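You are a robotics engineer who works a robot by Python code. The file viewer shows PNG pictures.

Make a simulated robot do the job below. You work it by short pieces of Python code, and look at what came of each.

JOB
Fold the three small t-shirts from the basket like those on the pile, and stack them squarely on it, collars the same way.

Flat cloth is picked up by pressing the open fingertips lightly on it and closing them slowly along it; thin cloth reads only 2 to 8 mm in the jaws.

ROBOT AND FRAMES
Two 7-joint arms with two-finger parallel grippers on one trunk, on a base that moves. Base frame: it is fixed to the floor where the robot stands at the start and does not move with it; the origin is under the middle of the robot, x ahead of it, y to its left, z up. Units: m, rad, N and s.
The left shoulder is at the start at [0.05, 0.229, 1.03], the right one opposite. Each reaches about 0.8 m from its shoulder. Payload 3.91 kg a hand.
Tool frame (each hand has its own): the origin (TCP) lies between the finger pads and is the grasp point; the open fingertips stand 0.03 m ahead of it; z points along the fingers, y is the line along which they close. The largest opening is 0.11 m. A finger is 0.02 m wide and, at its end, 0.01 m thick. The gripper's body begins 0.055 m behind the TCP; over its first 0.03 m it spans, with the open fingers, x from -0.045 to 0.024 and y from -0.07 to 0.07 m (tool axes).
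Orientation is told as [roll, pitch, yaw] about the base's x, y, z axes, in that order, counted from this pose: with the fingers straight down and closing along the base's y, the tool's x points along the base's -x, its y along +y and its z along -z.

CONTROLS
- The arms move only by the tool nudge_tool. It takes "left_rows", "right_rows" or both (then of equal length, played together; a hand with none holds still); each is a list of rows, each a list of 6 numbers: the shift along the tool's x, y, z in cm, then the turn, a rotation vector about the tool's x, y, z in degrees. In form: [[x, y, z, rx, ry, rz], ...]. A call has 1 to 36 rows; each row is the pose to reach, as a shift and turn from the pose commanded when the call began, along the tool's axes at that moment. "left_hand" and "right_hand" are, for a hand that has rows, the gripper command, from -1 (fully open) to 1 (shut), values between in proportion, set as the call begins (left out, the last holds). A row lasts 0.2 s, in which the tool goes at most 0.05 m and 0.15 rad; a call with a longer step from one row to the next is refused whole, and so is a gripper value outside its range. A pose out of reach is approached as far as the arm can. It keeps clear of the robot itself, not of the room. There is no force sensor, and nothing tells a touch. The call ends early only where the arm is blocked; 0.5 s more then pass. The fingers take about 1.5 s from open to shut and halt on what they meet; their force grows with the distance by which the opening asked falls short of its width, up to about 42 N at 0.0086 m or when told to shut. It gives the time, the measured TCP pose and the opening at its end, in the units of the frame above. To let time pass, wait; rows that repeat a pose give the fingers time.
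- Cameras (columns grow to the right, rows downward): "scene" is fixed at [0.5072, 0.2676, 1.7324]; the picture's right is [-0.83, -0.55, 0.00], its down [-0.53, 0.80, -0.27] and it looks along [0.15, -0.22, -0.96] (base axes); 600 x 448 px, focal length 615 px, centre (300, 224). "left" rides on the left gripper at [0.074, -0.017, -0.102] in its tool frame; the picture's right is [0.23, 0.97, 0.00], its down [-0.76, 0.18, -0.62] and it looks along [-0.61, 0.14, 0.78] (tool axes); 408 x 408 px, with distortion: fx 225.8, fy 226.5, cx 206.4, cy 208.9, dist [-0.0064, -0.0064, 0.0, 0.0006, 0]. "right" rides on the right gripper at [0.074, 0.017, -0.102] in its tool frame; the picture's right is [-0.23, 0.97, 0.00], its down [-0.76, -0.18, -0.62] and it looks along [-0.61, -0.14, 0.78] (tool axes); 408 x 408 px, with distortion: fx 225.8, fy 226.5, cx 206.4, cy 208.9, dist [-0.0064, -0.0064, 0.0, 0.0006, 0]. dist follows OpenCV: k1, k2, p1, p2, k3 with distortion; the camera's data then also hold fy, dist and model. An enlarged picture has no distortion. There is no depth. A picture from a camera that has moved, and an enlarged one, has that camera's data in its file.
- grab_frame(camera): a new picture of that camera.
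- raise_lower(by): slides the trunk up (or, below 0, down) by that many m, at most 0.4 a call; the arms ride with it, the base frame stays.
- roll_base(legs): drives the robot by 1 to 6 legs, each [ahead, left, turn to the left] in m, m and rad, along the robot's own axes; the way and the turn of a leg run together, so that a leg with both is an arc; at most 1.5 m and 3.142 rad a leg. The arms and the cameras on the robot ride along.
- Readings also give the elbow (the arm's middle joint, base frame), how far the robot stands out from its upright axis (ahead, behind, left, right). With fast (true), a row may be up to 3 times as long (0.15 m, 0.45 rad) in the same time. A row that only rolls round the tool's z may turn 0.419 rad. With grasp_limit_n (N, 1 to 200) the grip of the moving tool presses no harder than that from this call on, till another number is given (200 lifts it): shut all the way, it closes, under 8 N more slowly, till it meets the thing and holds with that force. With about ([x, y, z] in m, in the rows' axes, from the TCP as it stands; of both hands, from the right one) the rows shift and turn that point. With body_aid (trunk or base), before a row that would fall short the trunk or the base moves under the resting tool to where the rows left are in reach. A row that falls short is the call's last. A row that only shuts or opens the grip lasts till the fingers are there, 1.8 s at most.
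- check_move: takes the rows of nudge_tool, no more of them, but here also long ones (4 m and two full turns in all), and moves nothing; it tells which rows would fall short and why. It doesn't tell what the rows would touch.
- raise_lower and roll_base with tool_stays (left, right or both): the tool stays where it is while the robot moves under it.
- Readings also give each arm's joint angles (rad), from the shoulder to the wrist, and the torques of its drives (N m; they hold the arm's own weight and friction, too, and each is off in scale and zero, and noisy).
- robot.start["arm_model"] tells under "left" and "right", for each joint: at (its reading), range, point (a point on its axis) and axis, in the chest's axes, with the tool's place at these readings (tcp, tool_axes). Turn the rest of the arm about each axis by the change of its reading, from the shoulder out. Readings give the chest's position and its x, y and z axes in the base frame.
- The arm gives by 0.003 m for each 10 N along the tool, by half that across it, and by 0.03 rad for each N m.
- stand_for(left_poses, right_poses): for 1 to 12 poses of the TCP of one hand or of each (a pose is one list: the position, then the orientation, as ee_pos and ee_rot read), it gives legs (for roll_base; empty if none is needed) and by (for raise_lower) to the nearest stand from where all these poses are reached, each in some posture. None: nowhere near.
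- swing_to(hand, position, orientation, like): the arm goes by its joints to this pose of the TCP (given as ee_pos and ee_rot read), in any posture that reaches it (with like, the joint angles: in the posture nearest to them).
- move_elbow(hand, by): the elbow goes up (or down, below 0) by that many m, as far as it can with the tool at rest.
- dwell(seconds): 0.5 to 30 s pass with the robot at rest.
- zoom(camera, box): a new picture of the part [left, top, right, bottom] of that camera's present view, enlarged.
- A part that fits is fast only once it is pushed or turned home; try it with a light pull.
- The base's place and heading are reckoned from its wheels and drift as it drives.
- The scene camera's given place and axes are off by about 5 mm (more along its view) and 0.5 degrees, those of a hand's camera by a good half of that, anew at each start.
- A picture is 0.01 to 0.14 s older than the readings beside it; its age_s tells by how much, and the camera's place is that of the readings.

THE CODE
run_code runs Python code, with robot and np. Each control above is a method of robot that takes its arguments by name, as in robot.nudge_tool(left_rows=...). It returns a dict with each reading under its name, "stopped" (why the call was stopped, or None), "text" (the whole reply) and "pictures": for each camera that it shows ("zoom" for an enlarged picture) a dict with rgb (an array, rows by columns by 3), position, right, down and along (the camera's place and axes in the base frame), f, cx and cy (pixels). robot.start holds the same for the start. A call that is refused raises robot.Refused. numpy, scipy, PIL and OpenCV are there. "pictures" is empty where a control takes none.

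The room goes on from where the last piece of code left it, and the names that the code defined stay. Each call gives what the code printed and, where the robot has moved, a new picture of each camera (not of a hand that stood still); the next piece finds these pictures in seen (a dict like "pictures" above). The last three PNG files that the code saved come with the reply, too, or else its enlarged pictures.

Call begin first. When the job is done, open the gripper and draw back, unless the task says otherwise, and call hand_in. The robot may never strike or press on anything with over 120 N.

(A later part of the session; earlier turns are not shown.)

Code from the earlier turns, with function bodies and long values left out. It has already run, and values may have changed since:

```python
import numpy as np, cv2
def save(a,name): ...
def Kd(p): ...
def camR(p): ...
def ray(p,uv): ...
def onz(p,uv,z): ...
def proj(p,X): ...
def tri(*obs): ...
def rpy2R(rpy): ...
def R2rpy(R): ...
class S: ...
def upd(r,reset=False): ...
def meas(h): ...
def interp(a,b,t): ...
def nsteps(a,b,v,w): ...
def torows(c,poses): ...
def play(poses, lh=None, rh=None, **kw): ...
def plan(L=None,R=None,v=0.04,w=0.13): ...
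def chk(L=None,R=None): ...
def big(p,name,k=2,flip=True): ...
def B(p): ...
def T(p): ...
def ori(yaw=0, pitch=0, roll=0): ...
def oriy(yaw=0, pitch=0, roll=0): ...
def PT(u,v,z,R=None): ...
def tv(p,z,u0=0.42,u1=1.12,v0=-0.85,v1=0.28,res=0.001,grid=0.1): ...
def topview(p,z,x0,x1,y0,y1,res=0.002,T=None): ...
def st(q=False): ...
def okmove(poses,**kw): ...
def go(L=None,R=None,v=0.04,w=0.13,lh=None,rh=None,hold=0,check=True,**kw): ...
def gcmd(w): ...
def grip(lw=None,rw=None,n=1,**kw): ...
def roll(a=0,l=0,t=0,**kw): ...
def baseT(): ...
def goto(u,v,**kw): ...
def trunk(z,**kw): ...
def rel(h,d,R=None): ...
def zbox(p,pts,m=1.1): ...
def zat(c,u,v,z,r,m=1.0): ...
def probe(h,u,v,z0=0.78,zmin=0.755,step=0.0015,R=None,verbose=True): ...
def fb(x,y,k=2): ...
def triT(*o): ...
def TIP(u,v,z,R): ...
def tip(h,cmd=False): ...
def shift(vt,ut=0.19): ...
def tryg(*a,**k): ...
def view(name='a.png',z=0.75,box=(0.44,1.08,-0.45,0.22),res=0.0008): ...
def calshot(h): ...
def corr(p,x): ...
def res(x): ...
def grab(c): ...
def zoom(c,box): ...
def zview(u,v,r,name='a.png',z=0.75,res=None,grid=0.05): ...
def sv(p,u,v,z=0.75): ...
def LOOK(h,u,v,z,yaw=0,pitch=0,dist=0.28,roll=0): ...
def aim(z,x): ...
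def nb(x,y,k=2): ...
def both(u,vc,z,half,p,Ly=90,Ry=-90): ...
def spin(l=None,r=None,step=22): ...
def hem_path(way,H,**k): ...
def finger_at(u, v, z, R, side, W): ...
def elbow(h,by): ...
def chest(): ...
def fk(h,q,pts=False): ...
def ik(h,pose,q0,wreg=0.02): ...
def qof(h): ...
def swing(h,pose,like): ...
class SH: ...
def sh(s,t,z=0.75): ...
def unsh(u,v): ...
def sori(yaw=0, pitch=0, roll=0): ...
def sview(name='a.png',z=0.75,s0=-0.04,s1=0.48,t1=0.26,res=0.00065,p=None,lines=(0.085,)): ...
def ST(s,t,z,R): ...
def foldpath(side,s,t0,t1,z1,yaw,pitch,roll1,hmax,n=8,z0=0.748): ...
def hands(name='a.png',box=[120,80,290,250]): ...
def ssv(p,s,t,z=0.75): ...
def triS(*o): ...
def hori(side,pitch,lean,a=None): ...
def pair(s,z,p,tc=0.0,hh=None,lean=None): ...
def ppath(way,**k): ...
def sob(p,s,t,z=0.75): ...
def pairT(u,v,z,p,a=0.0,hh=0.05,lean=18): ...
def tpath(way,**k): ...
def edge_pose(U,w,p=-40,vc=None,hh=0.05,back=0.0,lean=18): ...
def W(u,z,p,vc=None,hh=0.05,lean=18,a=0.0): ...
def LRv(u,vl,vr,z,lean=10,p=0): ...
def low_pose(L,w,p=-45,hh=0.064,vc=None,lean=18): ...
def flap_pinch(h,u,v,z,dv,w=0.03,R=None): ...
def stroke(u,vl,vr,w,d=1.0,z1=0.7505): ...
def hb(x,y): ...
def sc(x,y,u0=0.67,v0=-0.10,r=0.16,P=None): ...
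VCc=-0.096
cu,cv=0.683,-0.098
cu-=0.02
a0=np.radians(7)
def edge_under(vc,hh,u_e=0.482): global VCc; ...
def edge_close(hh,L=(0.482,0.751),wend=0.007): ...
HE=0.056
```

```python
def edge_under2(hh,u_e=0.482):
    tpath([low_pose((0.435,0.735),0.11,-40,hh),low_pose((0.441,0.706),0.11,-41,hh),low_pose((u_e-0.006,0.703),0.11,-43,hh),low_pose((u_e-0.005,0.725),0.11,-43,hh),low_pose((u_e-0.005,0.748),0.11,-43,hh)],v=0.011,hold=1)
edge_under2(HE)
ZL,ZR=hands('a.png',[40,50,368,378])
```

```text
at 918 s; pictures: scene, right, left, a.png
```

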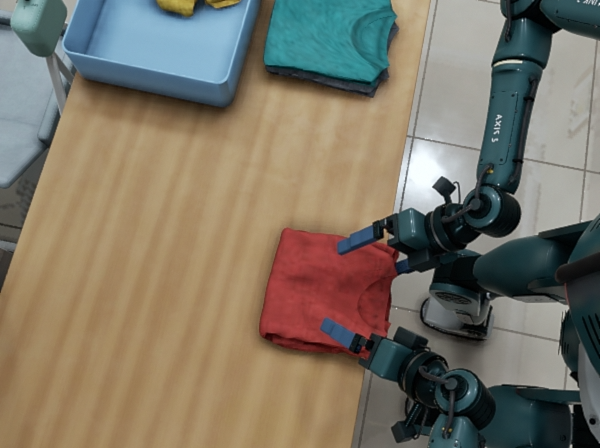

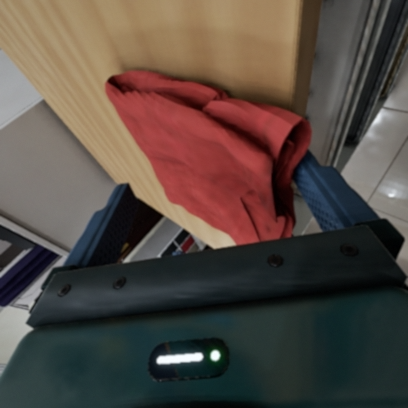

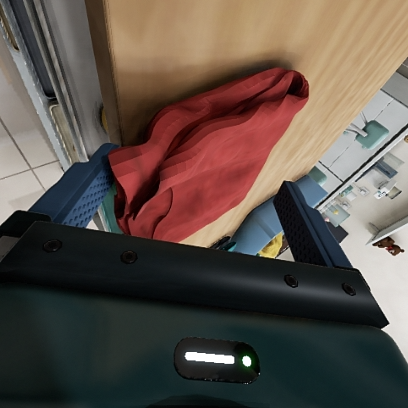

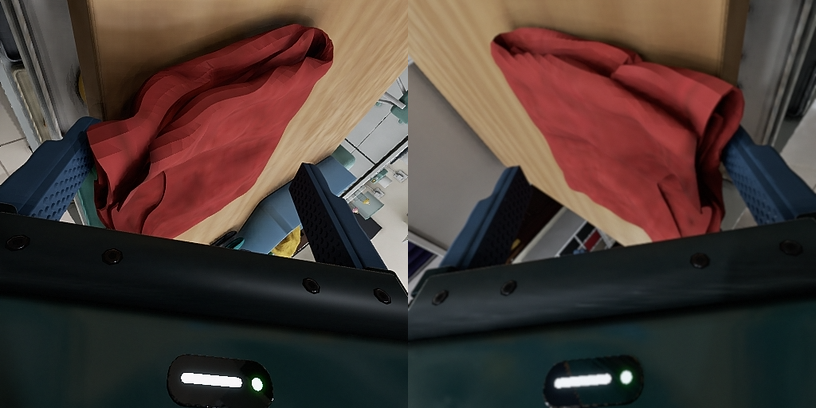

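```python
edge_close(HE,(0.482,0.752))
tpath([W(0.490,0.79,-38,hh=HE),W(0.505,0.84,-28,hh=HE)],v=0.015,hold=1)
ZL,ZR=hands('a.png',[90,50,320,280])
tpath([W(0.54,0.90,-15,hh=HE),W(0.58,0.96,-5,hh=HE),W(0.60,1.03,0,hh=HE)],v=0.02,hold=2)
ZL,ZR=hands('b.png',[60,0,348,288])
print(S.last['left_grip_width'],S.last['right_grip_width'])
```

```text
0.0087 0.007
0.0072 0.0068
at 928 s; pictures: scene, right, left, a.png, b.png
```

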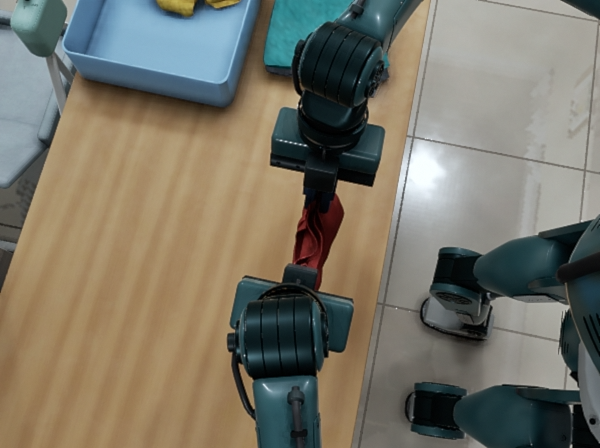

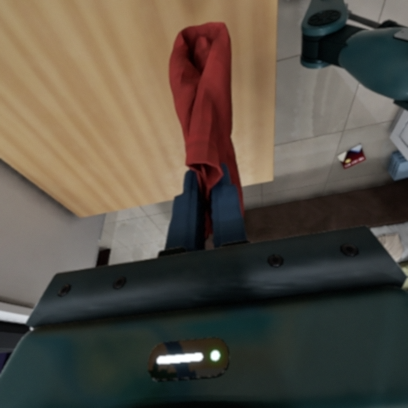

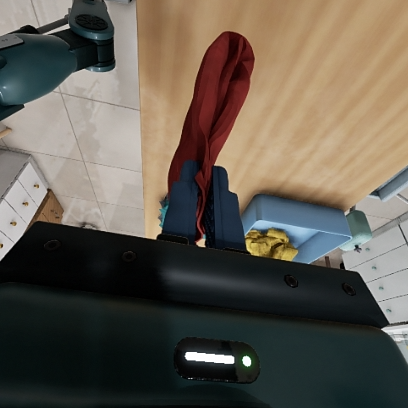

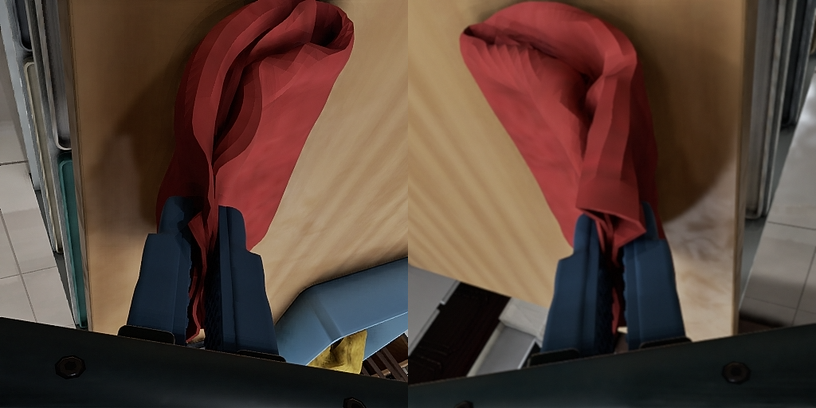

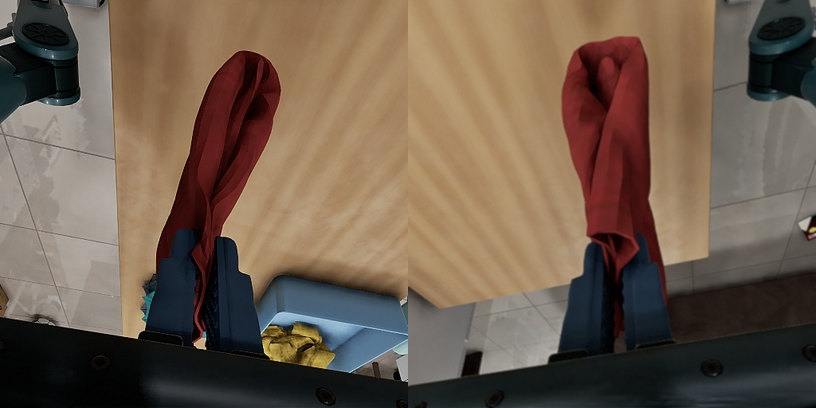

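```python
print(baseT())
shift(-0.555); print(baseT())
for h in('left','right'): print(tip(h))
VCc=-0.553
tpath([W(0.68,1.03,0,hh=HE)],v=0.02,hold=2)
ZL,ZR=hands('a.png',[0,0,408,408])
save(cv2.resize(np.hstack([ZL['rgb'],ZR['rgb']]),None,fx=2,fy=2,interpolation=cv2.INTER_CUBIC),'a.png')
```

```text
(np.float64(0.1860296948785748), np.float64(-0.10481160538501628), np.float64(0.006263552317230525))
(np.float64(0.19056391676178303), np.float64(-0.5577894975960092), np.float64(0.007263552317230526))
[ 0.6002 -0.4959  1.0282]
[ 0.604  -0.606   1.0306]
at 937 s; pictures: scene, right, left, a.png
```

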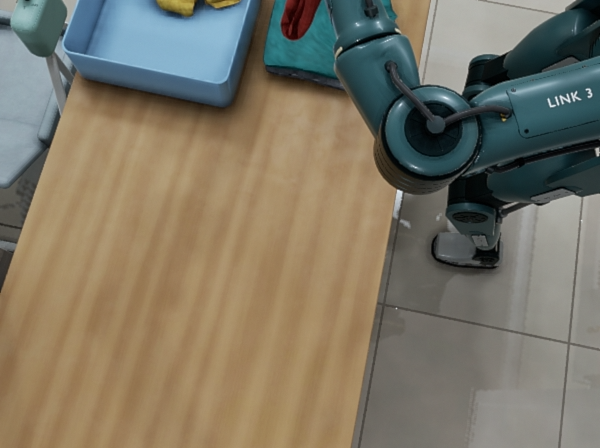

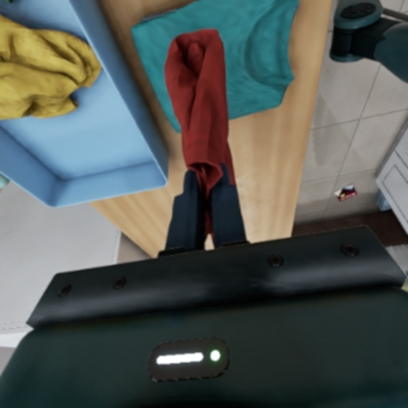

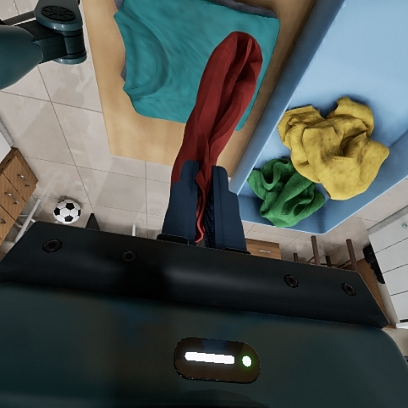

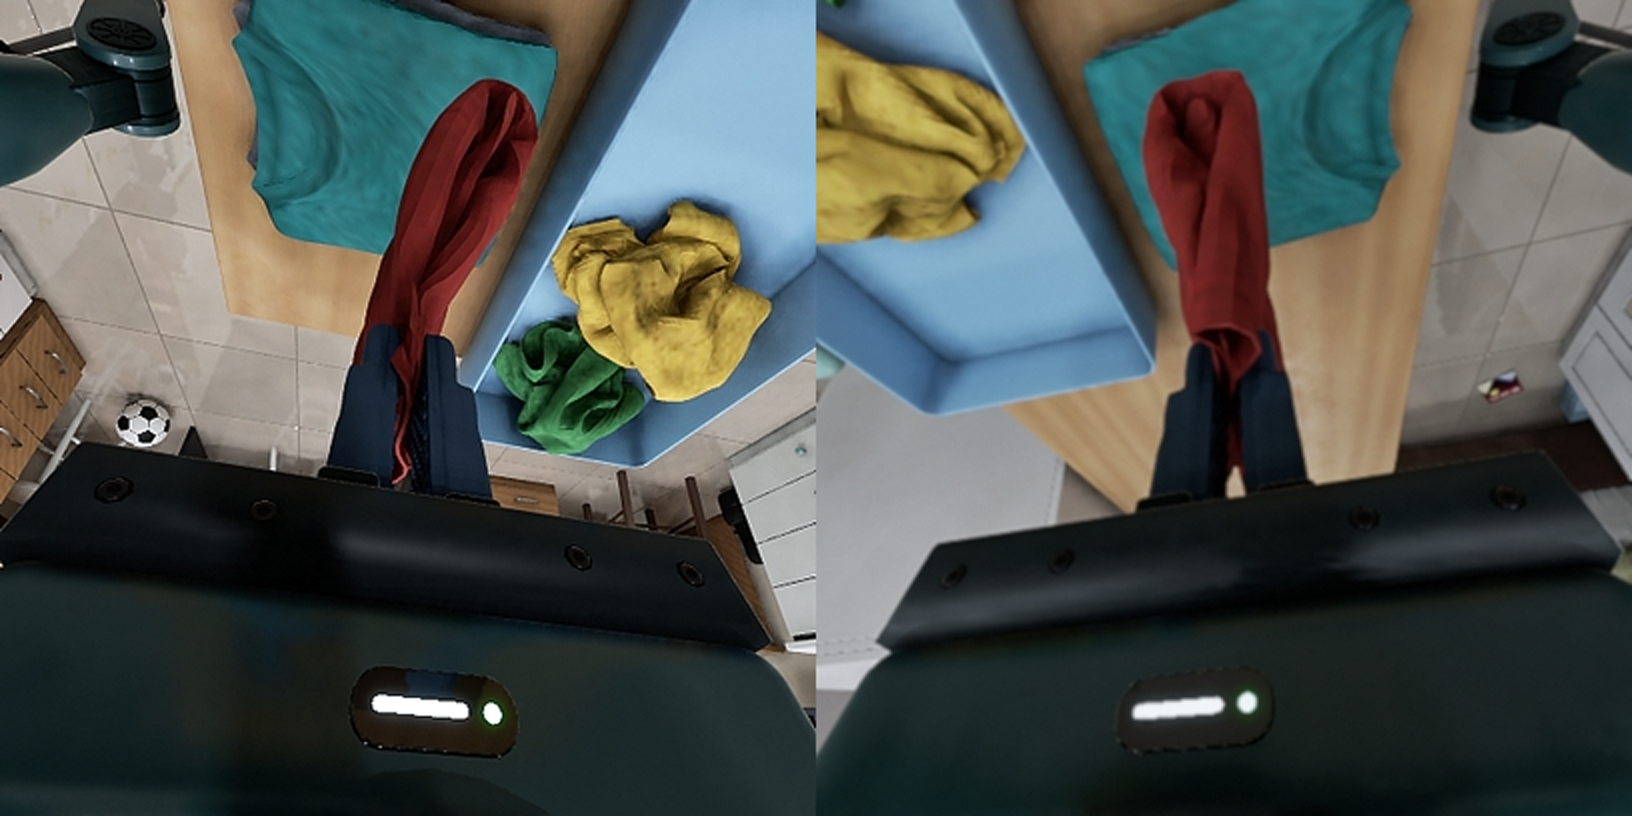

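```python
print('Ltip',triT(hb(233,42),hb(1400,165)))
print('Rtip',triT(hb(251,187),hb(1411,12)))
print('farL',triT(hb(555,48),hb(1175,268)))
print('farR',triT(hb(482,266),hb(1085,66)))
for nm,px in [('Rsh',(277,231)),('Lsh',(1375,217))]:
    o=hb(*px); print(nm,T(onz(o[0],o[1],0.775)))
for nm,px in [('edge',(228,312)),('edge',(165,10)),('edge',(1395,470)),('edge',(1478,10))]:
    o=hb(*px); print(nm,T(onz(o[0],o[1],0.74)))
```

```text
Ltip (array([ 0.5465, -0.5125,  0.7827]), [0.0007, 0.0007])
Rtip (array([ 0.5502, -0.6077,  0.7851]), [0.0006, 0.0006])
farL (array([ 0.7483, -0.4673,  0.783 ]), [0.0004, 0.0004])
farR (array([ 0.7562, -0.6296,  0.7867]), [0.0015, 0.0015])
Rsh [ 0.5665 -0.6511  0.775 ]
Lsh [ 0.5622 -0.4665  0.775 ]
edge [ 0.4925 -0.8072  0.74  ]
edge [ 0.4867 -0.5206  0.74  ]
edge [0.4796 0.15   0.74  ]
edge [ 0.4901 -0.5838  0.74  ]
at 937 s; pictures: none, as the robot has not moved
```

```python
def onv(o,v):
    p,uv=o; a=T(onz(p,uv,0.75)); c=T(np.array(p['position'])); k=(v-c[1])/(a[1]-c[1]); return c+k*(a-c)
print('L bulb',onv(hb(495,82),-0.467),onv(hb(440,120),-0.467),onv(hb(537,125),-0.467))
print('R bulb',onv(hb(1200,73),-0.641),onv(hb(1146,130),-0.641),onv(hb(1258,130),-0.641))
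AP=np.radians(2.2)
def WP(u,z,p,hh=None): return (u,-0.553+(u-0.65)*np.tan(AP),z,p,AP,HE if hh is None else hh,18)
tpath([WP(0.745,1.0,0),WP(0.748,0.975,0)],v=0.015,hold=3)
ZL,ZR=hands('a.png',[100,0,320,220])
```

```text
L bulb [ 0.7042 -0.467   0.8688] [ 0.6772 -0.467   0.9282] [ 0.7234 -0.467   0.9056]
R bulb [ 0.6782 -0.641   0.8891] [ 0.7024 -0.641   0.9321] [ 0.6579 -0.641   0.9579]
at 941 s; pictures: scene, right, left, a.png
```

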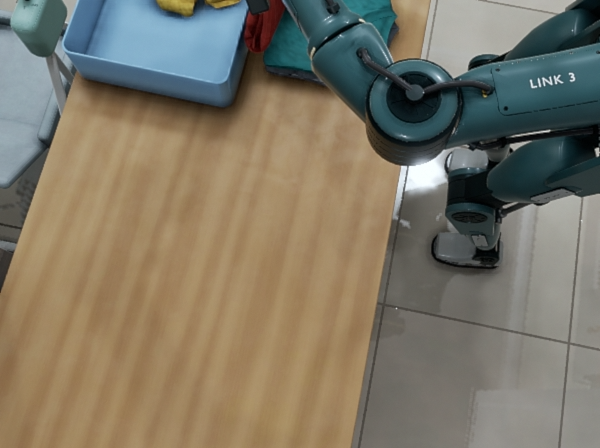

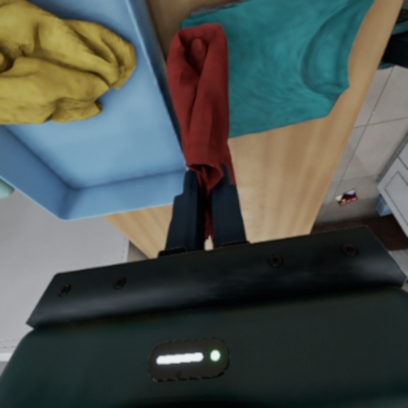

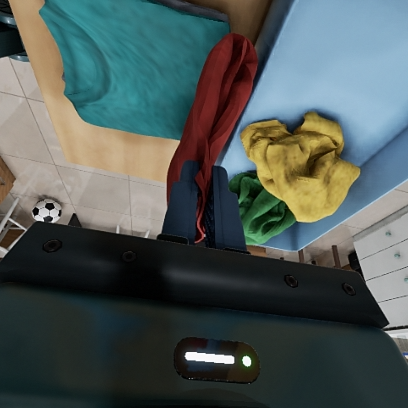

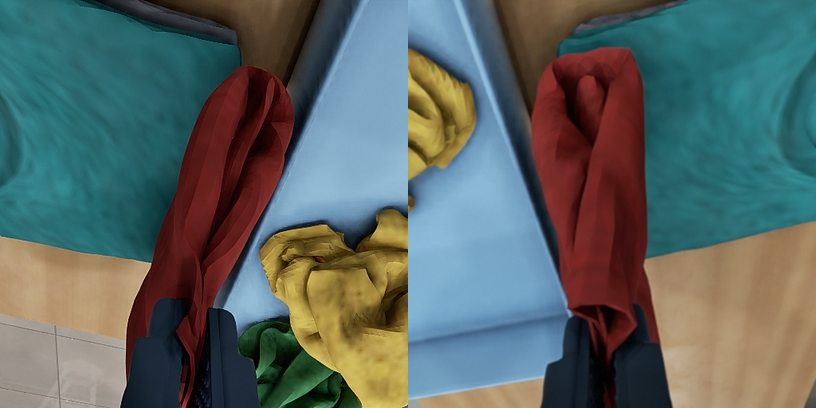

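```python
tpath([WP(0.748,0.952,3),WP(0.725,0.936,3),WP(0.685,0.917,-5),WP(0.655,0.895,-14)],v=0.012,hold=2)
ZL,ZR=hands('a.png',[70,0,350,280])
```

```text
at 945 s; pictures: scene, right, left, a.png
```

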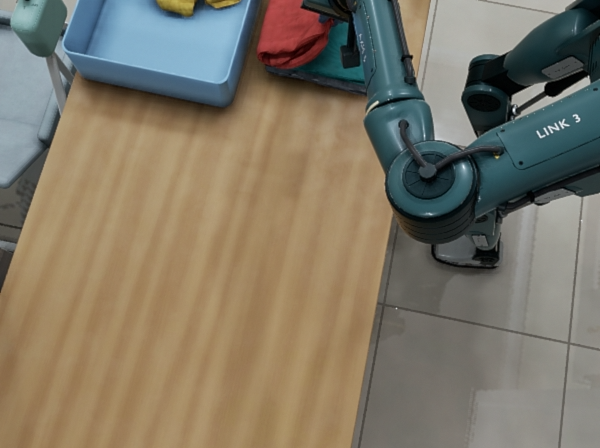

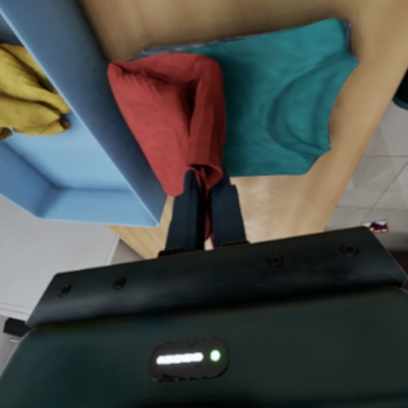

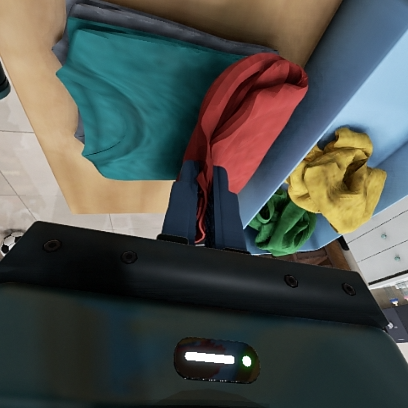

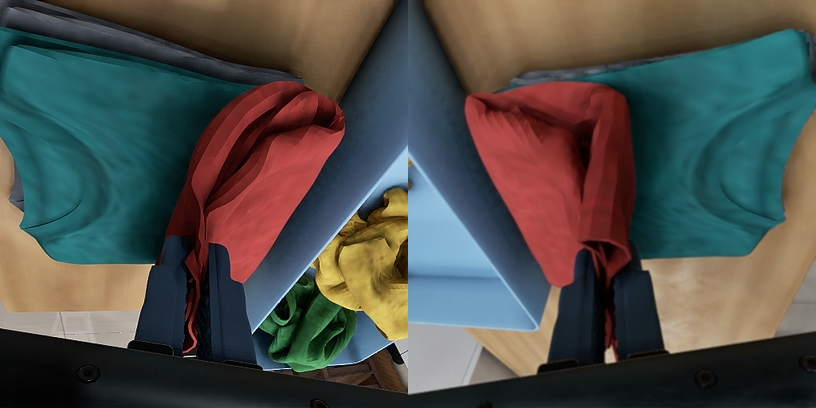

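```python
tpath([WP(0.625,0.862,-27),WP(0.603,0.832,-37),WP(0.592,0.808,-43)],v=0.012,hold=2)
ZL,ZR=hands('a.png',[30,0,378,348])
save(cv2.resize(np.hstack([ZL['rgb'],ZR['rgb']]),None,fx=2,fy=2,interpolation=cv2.INTER_CUBIC),'a.png')
p=zview(0.66,-0.50,0.15,'c.png',z=0.79)
```

```text
at 948 s; pictures: scene, right, left, a.png, c.png
```

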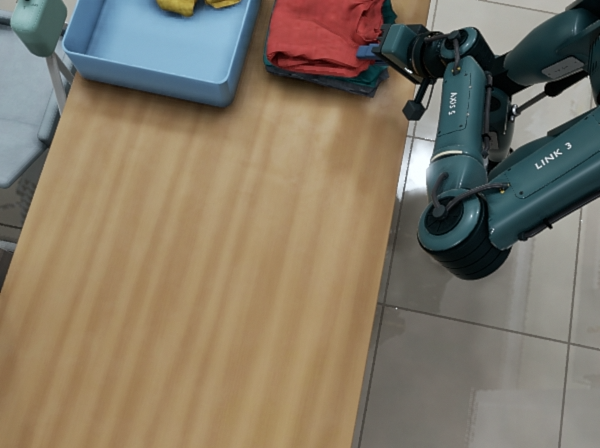

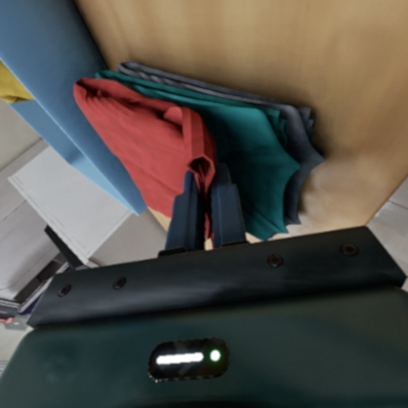

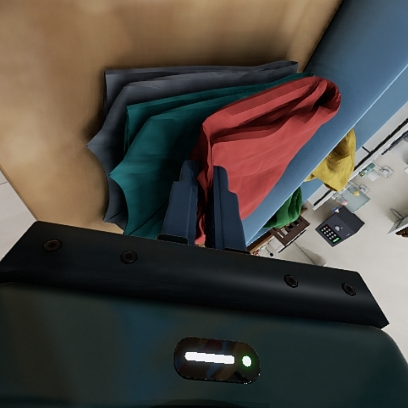

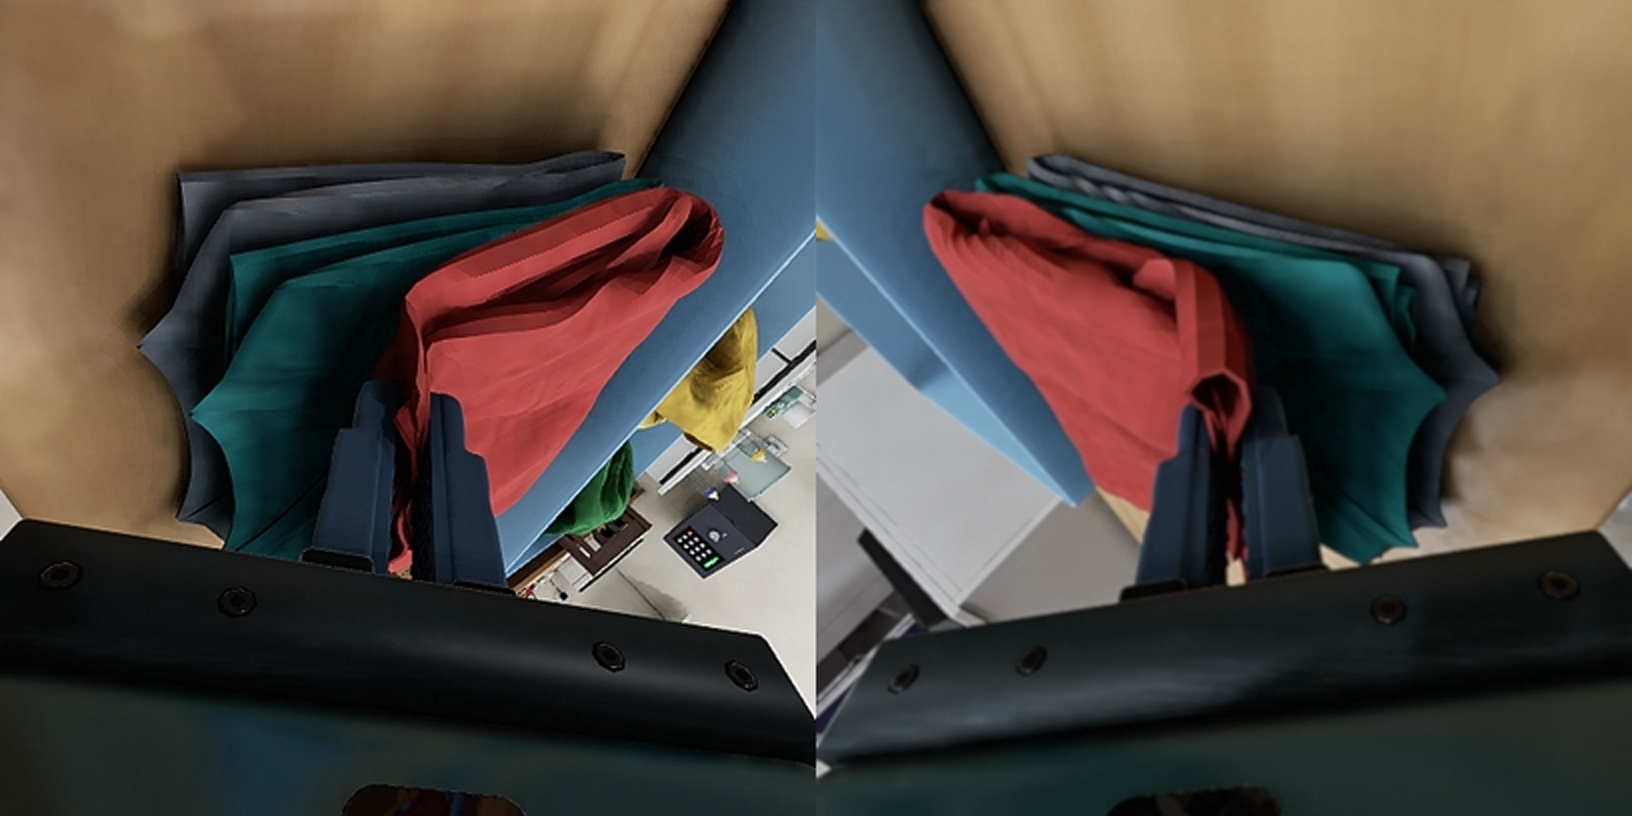

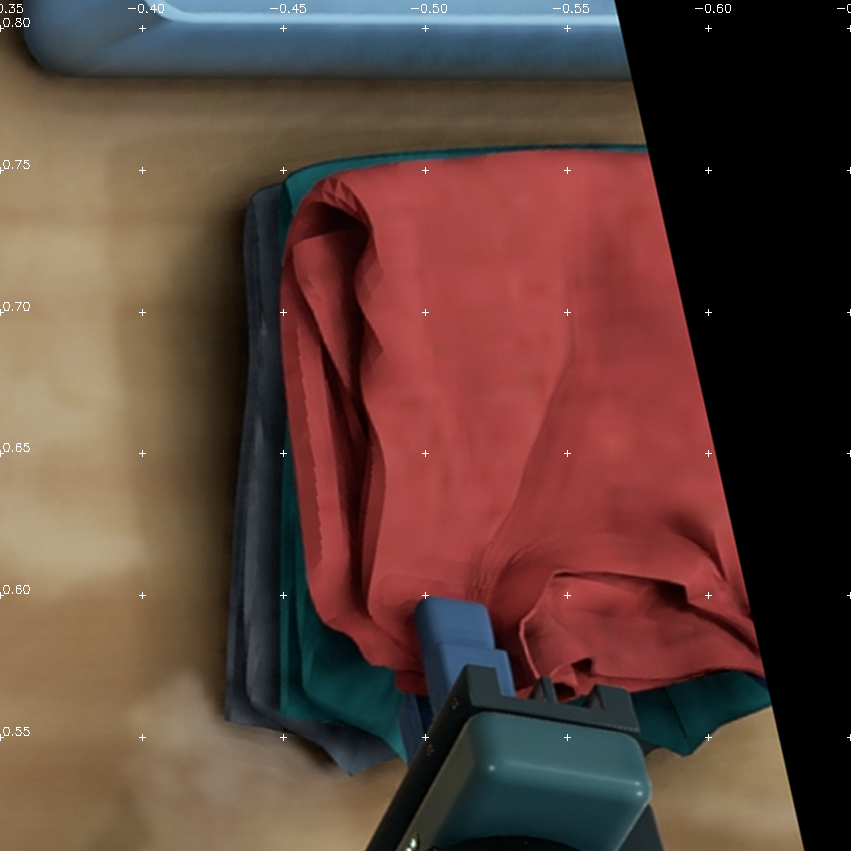

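```python
grip(0.024,0.024,n=3,grasp_limit_n=200)
tpath([WP(0.572,0.812,-42),WP(0.54,0.812,-36),WP(0.515,0.815,-30)],v=0.01)
tpath([WP(0.52,0.86,-15),WP(0.62,0.96,0,0.10)],v=0.035,hold=2)
ZL,ZR=hands('a.png',[40,0,368,328])
save(cv2.resize(np.hstack([ZL['rgb'],ZR['rgb']]),None,fx=2,fy=2,interpolation=cv2.INTER_CUBIC),'a.png')
```

```text
at 959 s; pictures: scene, right, left, a.png
```

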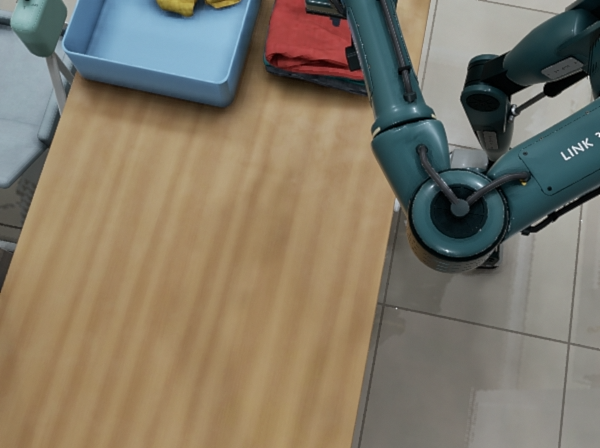

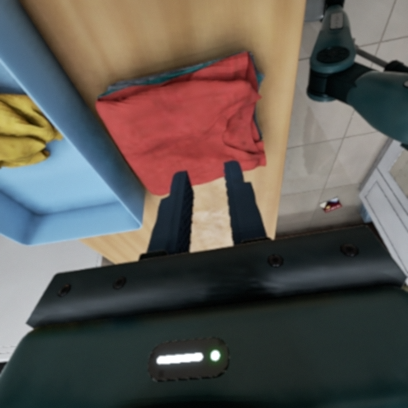

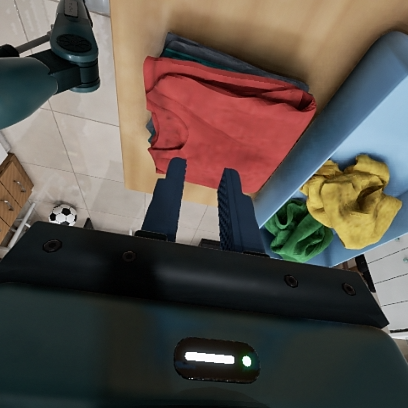

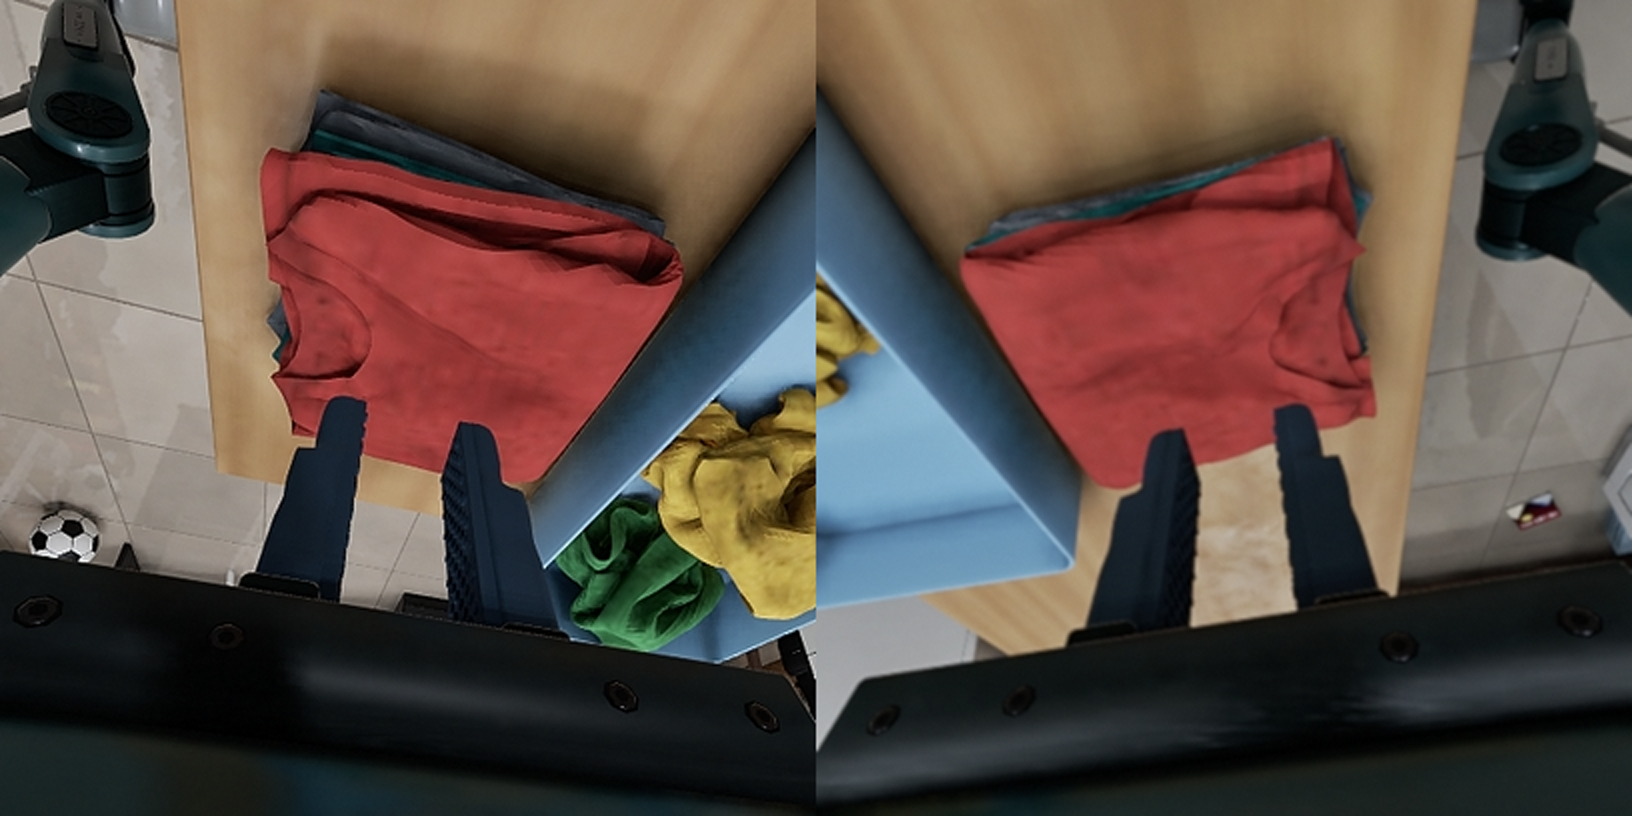

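```python
for nm,a,b in [('Ltip',(273,279),(1369,358)),('Rtip',(273,376),(1366,249)),('Lhem',(270,149),(1375,415)),('Rhem',(292,433),(1332,140)),('farL',(683,272),(1100,487)),('farR',(535,482),(962,260))]:
    print(nm,triT(hb(*a),hb(*b)))
go(L=LOOK('left',0.65,-0.555,0.80,yaw=-90,pitch=0,dist=0.30),R=TIP(0.6,-0.80,1.0,hori(-1,0,18,0)),v=0.04,hold=2)
Z=grab('left'); print(T(np.array(Z['position'])))
Z=zat('left',0.65,-0.555,0.80,0.15)
save(tv(Z,0.80,0.50,0.80,-0.705,-0.405,res=0.0004,grid=0.05),'b.png')
```

```text
Ltip (array([ 0.5486, -0.5285,  0.8032]), [0.0, 0.0])
Rtip (array([ 0.5514, -0.5982,  0.8016]), [0.0001, 0.0001])
Lhem (array([ 0.5422, -0.4696,  0.7959]), [0.0009, 0.0009])
Rhem (array([ 0.5667, -0.6503,  0.7998]), [0.0, 0.0])
farL (array([ 0.7443, -0.4609,  0.8095]), [0.0017, 0.0017])
farR (array([ 0.747 , -0.638 ,  0.8048]), [0.0017, 0.0017])
[ 0.6377 -0.5014  1.0985]
at 961 s; pictures: scene, right, left, b.png
```

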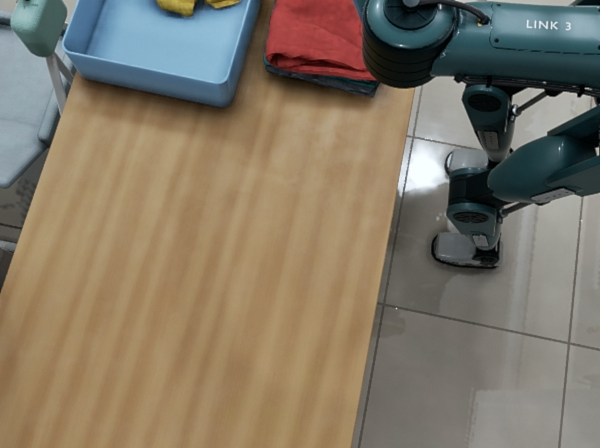

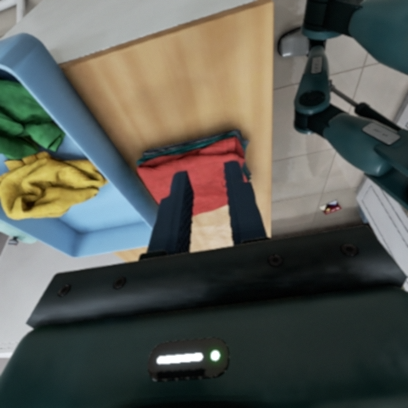

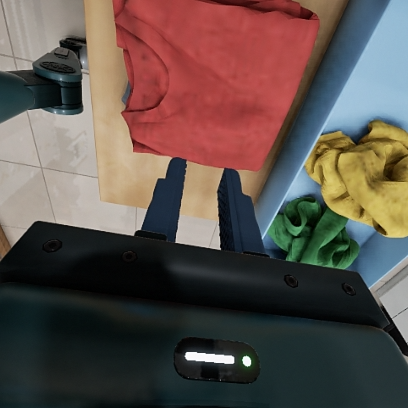

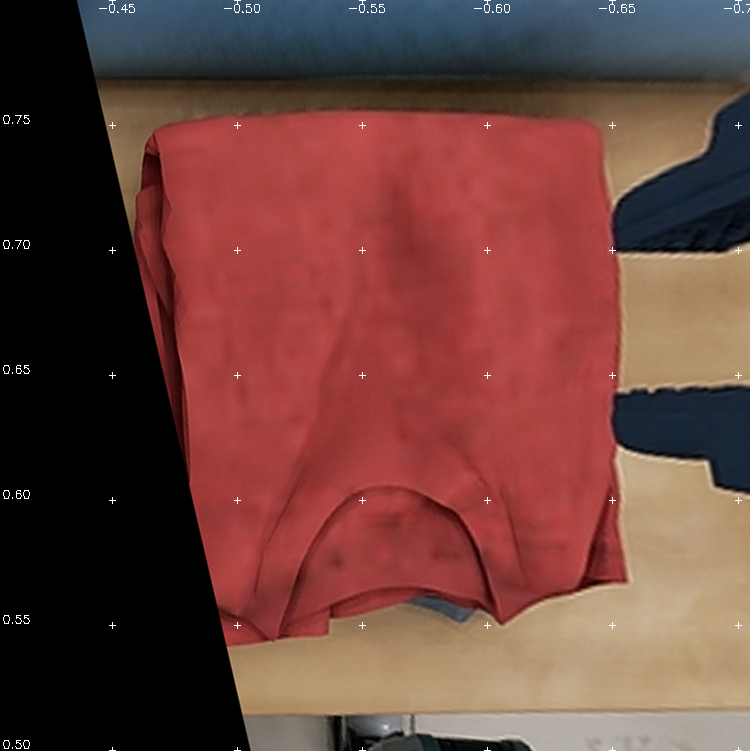

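```python
go(L=LOOK('left',0.92,-0.60,0.79,yaw=-90,pitch=-25,dist=0.28),R=LOOK('right',0.92,-0.64,0.79,yaw=90,pitch=-25,dist=0.28),v=0.04,hold=2) if False else None
tpath([W(0.86,0.98,-25,vc=-0.62,hh=0.075,lean=0)],v=0.04,hold=2)
ZL=zat('left',0.92,-0.61,0.79,0.13); ZR=zat('right',0.92,-0.61,0.79,0.13)
save(cv2.resize(np.hstack([ZL['rgb'],ZR['rgb']]),None,fx=2,fy=2,interpolation=cv2.INTER_CUBIC),'a.png')
```

```text
at 963 s; pictures: scene, right, left, a.png
```

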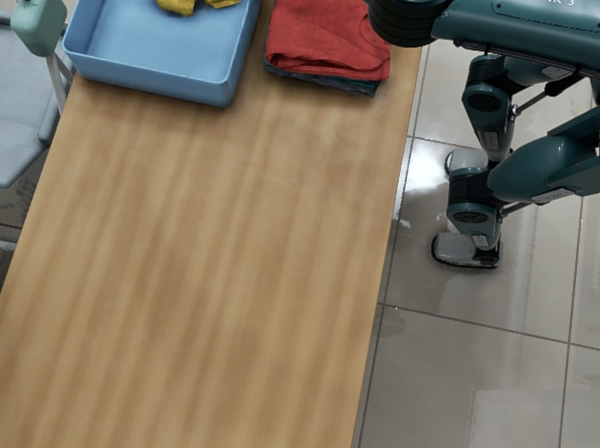

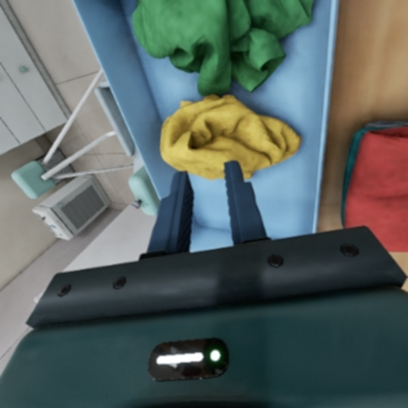

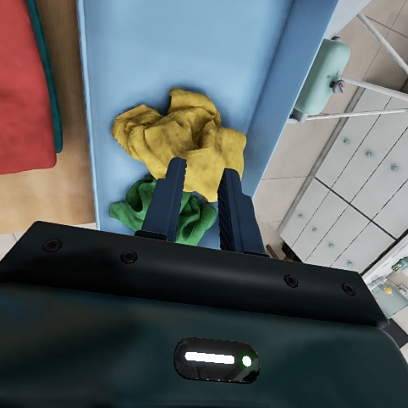

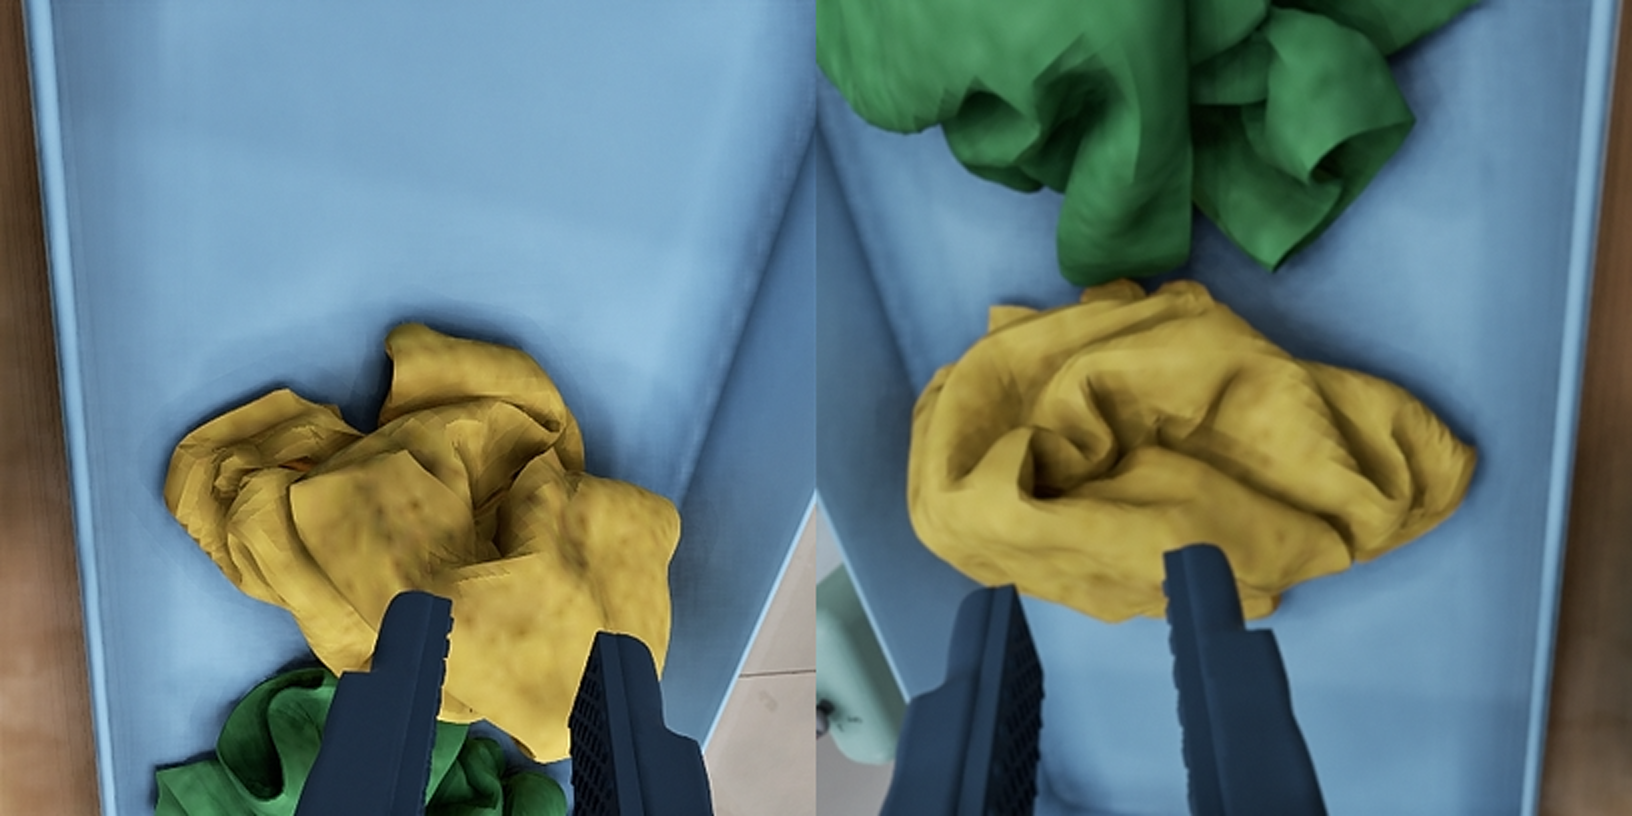

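```python
for nm,a,bs in [('B',(553,450),[(1030,430),(1087,378),(1160,420)]),('A',(410,452),[(1350,530),(1160,420),(1240,590),(1310,370)]),('tipR',(545,762),[(965,370),(1020,310),(990,310)])]:
    for b in bs: print(nm,b,triT(hb(*a),hb(*b)))
tpath([W(0.88,0.97,-25,vc=-0.56,hh=0.075,lean=0)],v=0.04,hold=2)
ZL2=zat('left',0.92,-0.60,0.80,0.11); ZR2=zat('right',0.92,-0.60,0.80,0.11)
save(cv2.resize(np.hstack([ZL2['rgb'],ZR2['rgb']]),None,fx=2,fy=2,interpolation=cv2.INTER_CUBIC),'a.png')
```

```text
B (1030, 430) (array([ 1.0395, -0.6112,  0.6893]), [0.0123, 0.0123])
B (1087, 378) (array([ 1.0414, -0.6201,  0.651 ]), [0.0056, 0.0056])
B (1160, 420) (array([ 0.9989, -0.6058,  0.694 ]), [0.0205, 0.0205])
A (1350, 530) (array([ 0.8912, -0.5868,  0.7702]), [0.0218, 0.0218])
A (1160, 420) (array([ 0.9581, -0.6149,  0.6989]), [0.0145, 0.0145])
A (1240, 590) (array([ 0.9075, -0.5789,  0.7914]), [0.0014, 0.0014])
A (1310, 370) (array([ 0.9279, -0.6191,  0.6786]), [0.0213, 0.0213])
tipR (965, 370) (array([ 0.9686, -0.6912,  0.8431]), [0.0007, 0.0007])
tipR (1020, 310) (array([ 0.9663, -0.7005,  0.8269]), [0.0107, 0.0107])
tipR (990, 310) (array([ 0.9724, -0.7027,  0.8263]), [0.0061, 0.0061])
at 964 s; pictures: scene, right, left, a.png
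```

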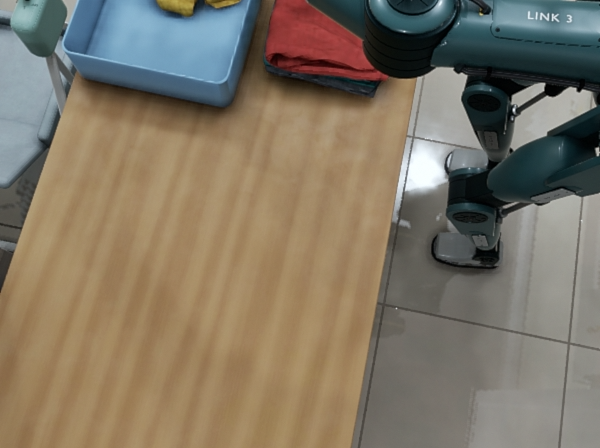

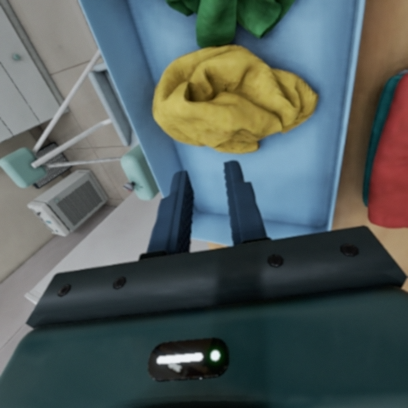

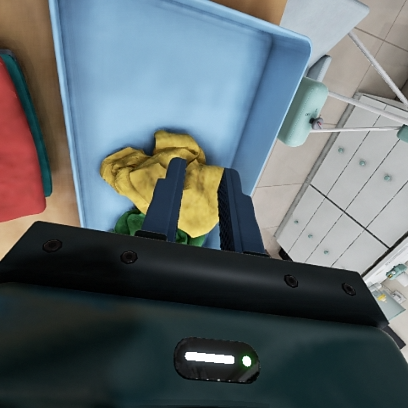

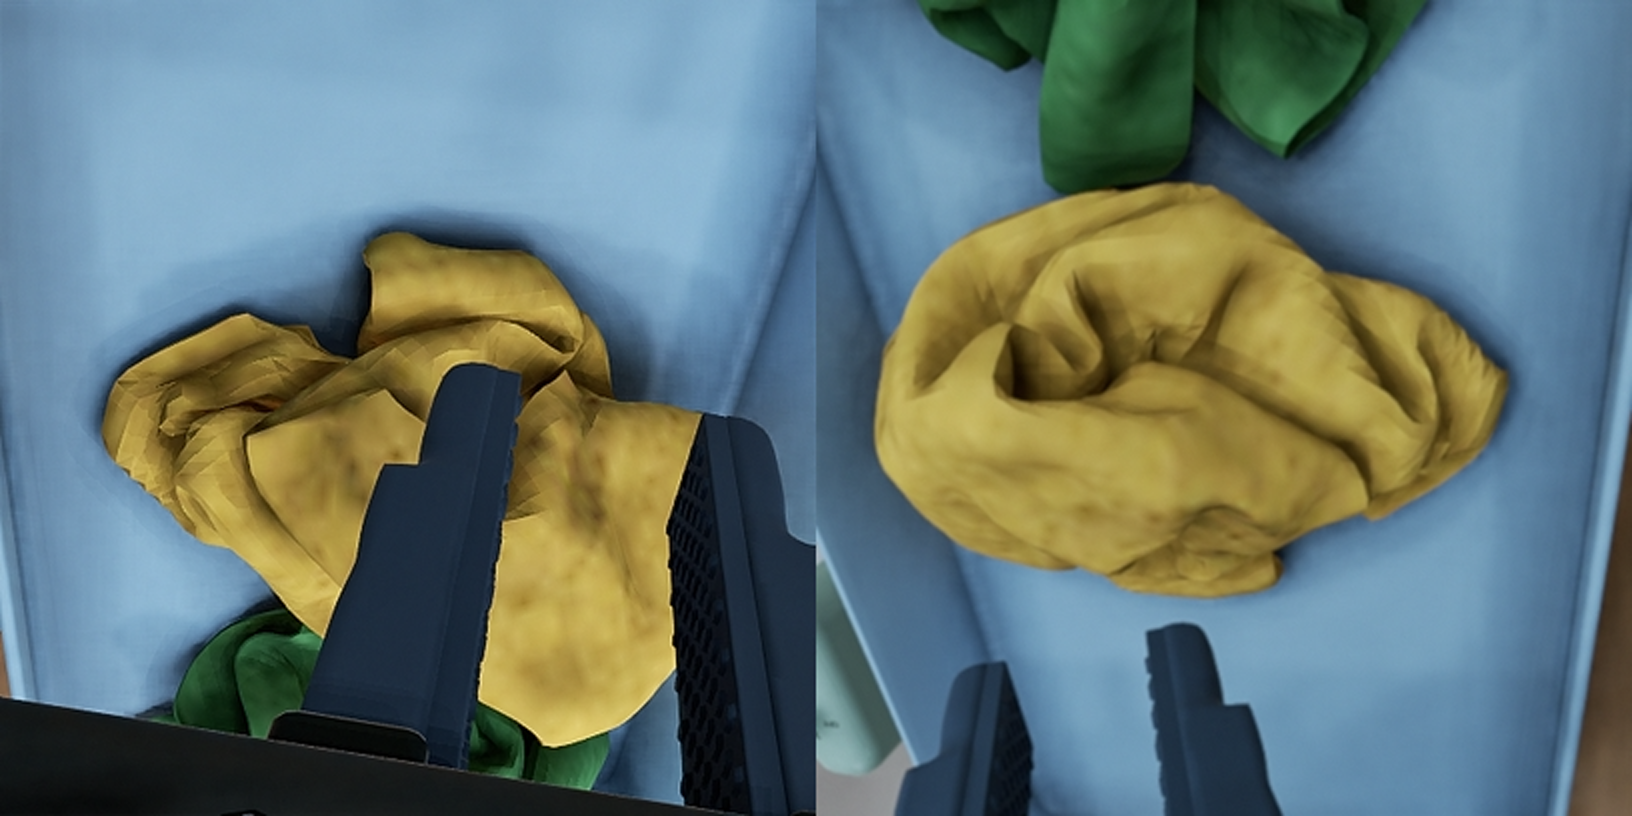

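```python
def hb2(x,y): return (ZL2,(x/2,y/2)) if x<816 else (ZR2,((x-816)/2,y/2))
print('peak',triT(hb(1030,430),hb2(1010,325)), triT(hb(1030,430),hb2(1010,325),hb(545,762),hb2(550,745)))
print('A',triT(hb(410,452),hb2(385,391)))
print('B',triT(hb(553,450),hb2(567,371)))
print('C',triT(hb(291,487),hb2(245,437)), triT(hb(291,487),hb2(245,437),hb(1352,565),hb2(1368,510)))
print('ridge',triT(hb(1150,450),hb2(1140,365)))
```

```text
peak (array([ 0.9547, -0.6682,  0.8384]), [0.0, 0.0]) (array([ 0.9478, -0.6732,  0.8599]), [0.0065, 0.0055, 0.0064, 0.005])
A (array([ 0.9078, -0.5806,  0.7855]), [0.0005, 0.0005])
B (array([ 0.9749, -0.5791,  0.7751]), [0.0002, 0.0002])
C (array([ 0.8657, -0.5982,  0.7817]), [0.0002, 0.0002]) (array([ 0.8631, -0.591 ,  0.7951]), [0.0018, 0.0012, 0.0016, 0.0024])
ridge (array([ 0.9311, -0.6444,  0.8036]), [0.001, 0.001])
at 964 s; pictures: none, as the robot has not moved
```

```python
go(L=TIP(0.62,-0.33,1.0,hori(1,0,10,0)),R=TIP(0.84,-0.64,0.98,ori(180,-30)),v=0.045,w=0.14,rh=gcmd(0.06))
trunk(1.10,tool_stays='both')
go(R=TIP(0.92-0.05,-0.62,0.775+0.087,ori(180,-30)),v=0.04,hold=1)
a=grab('right')['rgb'].copy()
go(R=TIP(0.92,-0.62,0.778,ori(180,-30)),v=0.015,hold=1)
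b=grab('right')['rgb'].copy()
go(R=TIP(0.92,-0.62,0.778,ori(180,-30)),rh=1,hold=4,grasp_limit_n=25)
print(S.last['right_grip_width'])
go(R=TIP(0.91,-0.62,0.90,ori(180,-30)),v=0.02,hold=1)
print(S.last['right_grip_width'])
save(np.hstack([a,b]),'a.png')
```

```text
0.0086
0.0085
at 978 s; pictures: scene, right, left, a.png
```

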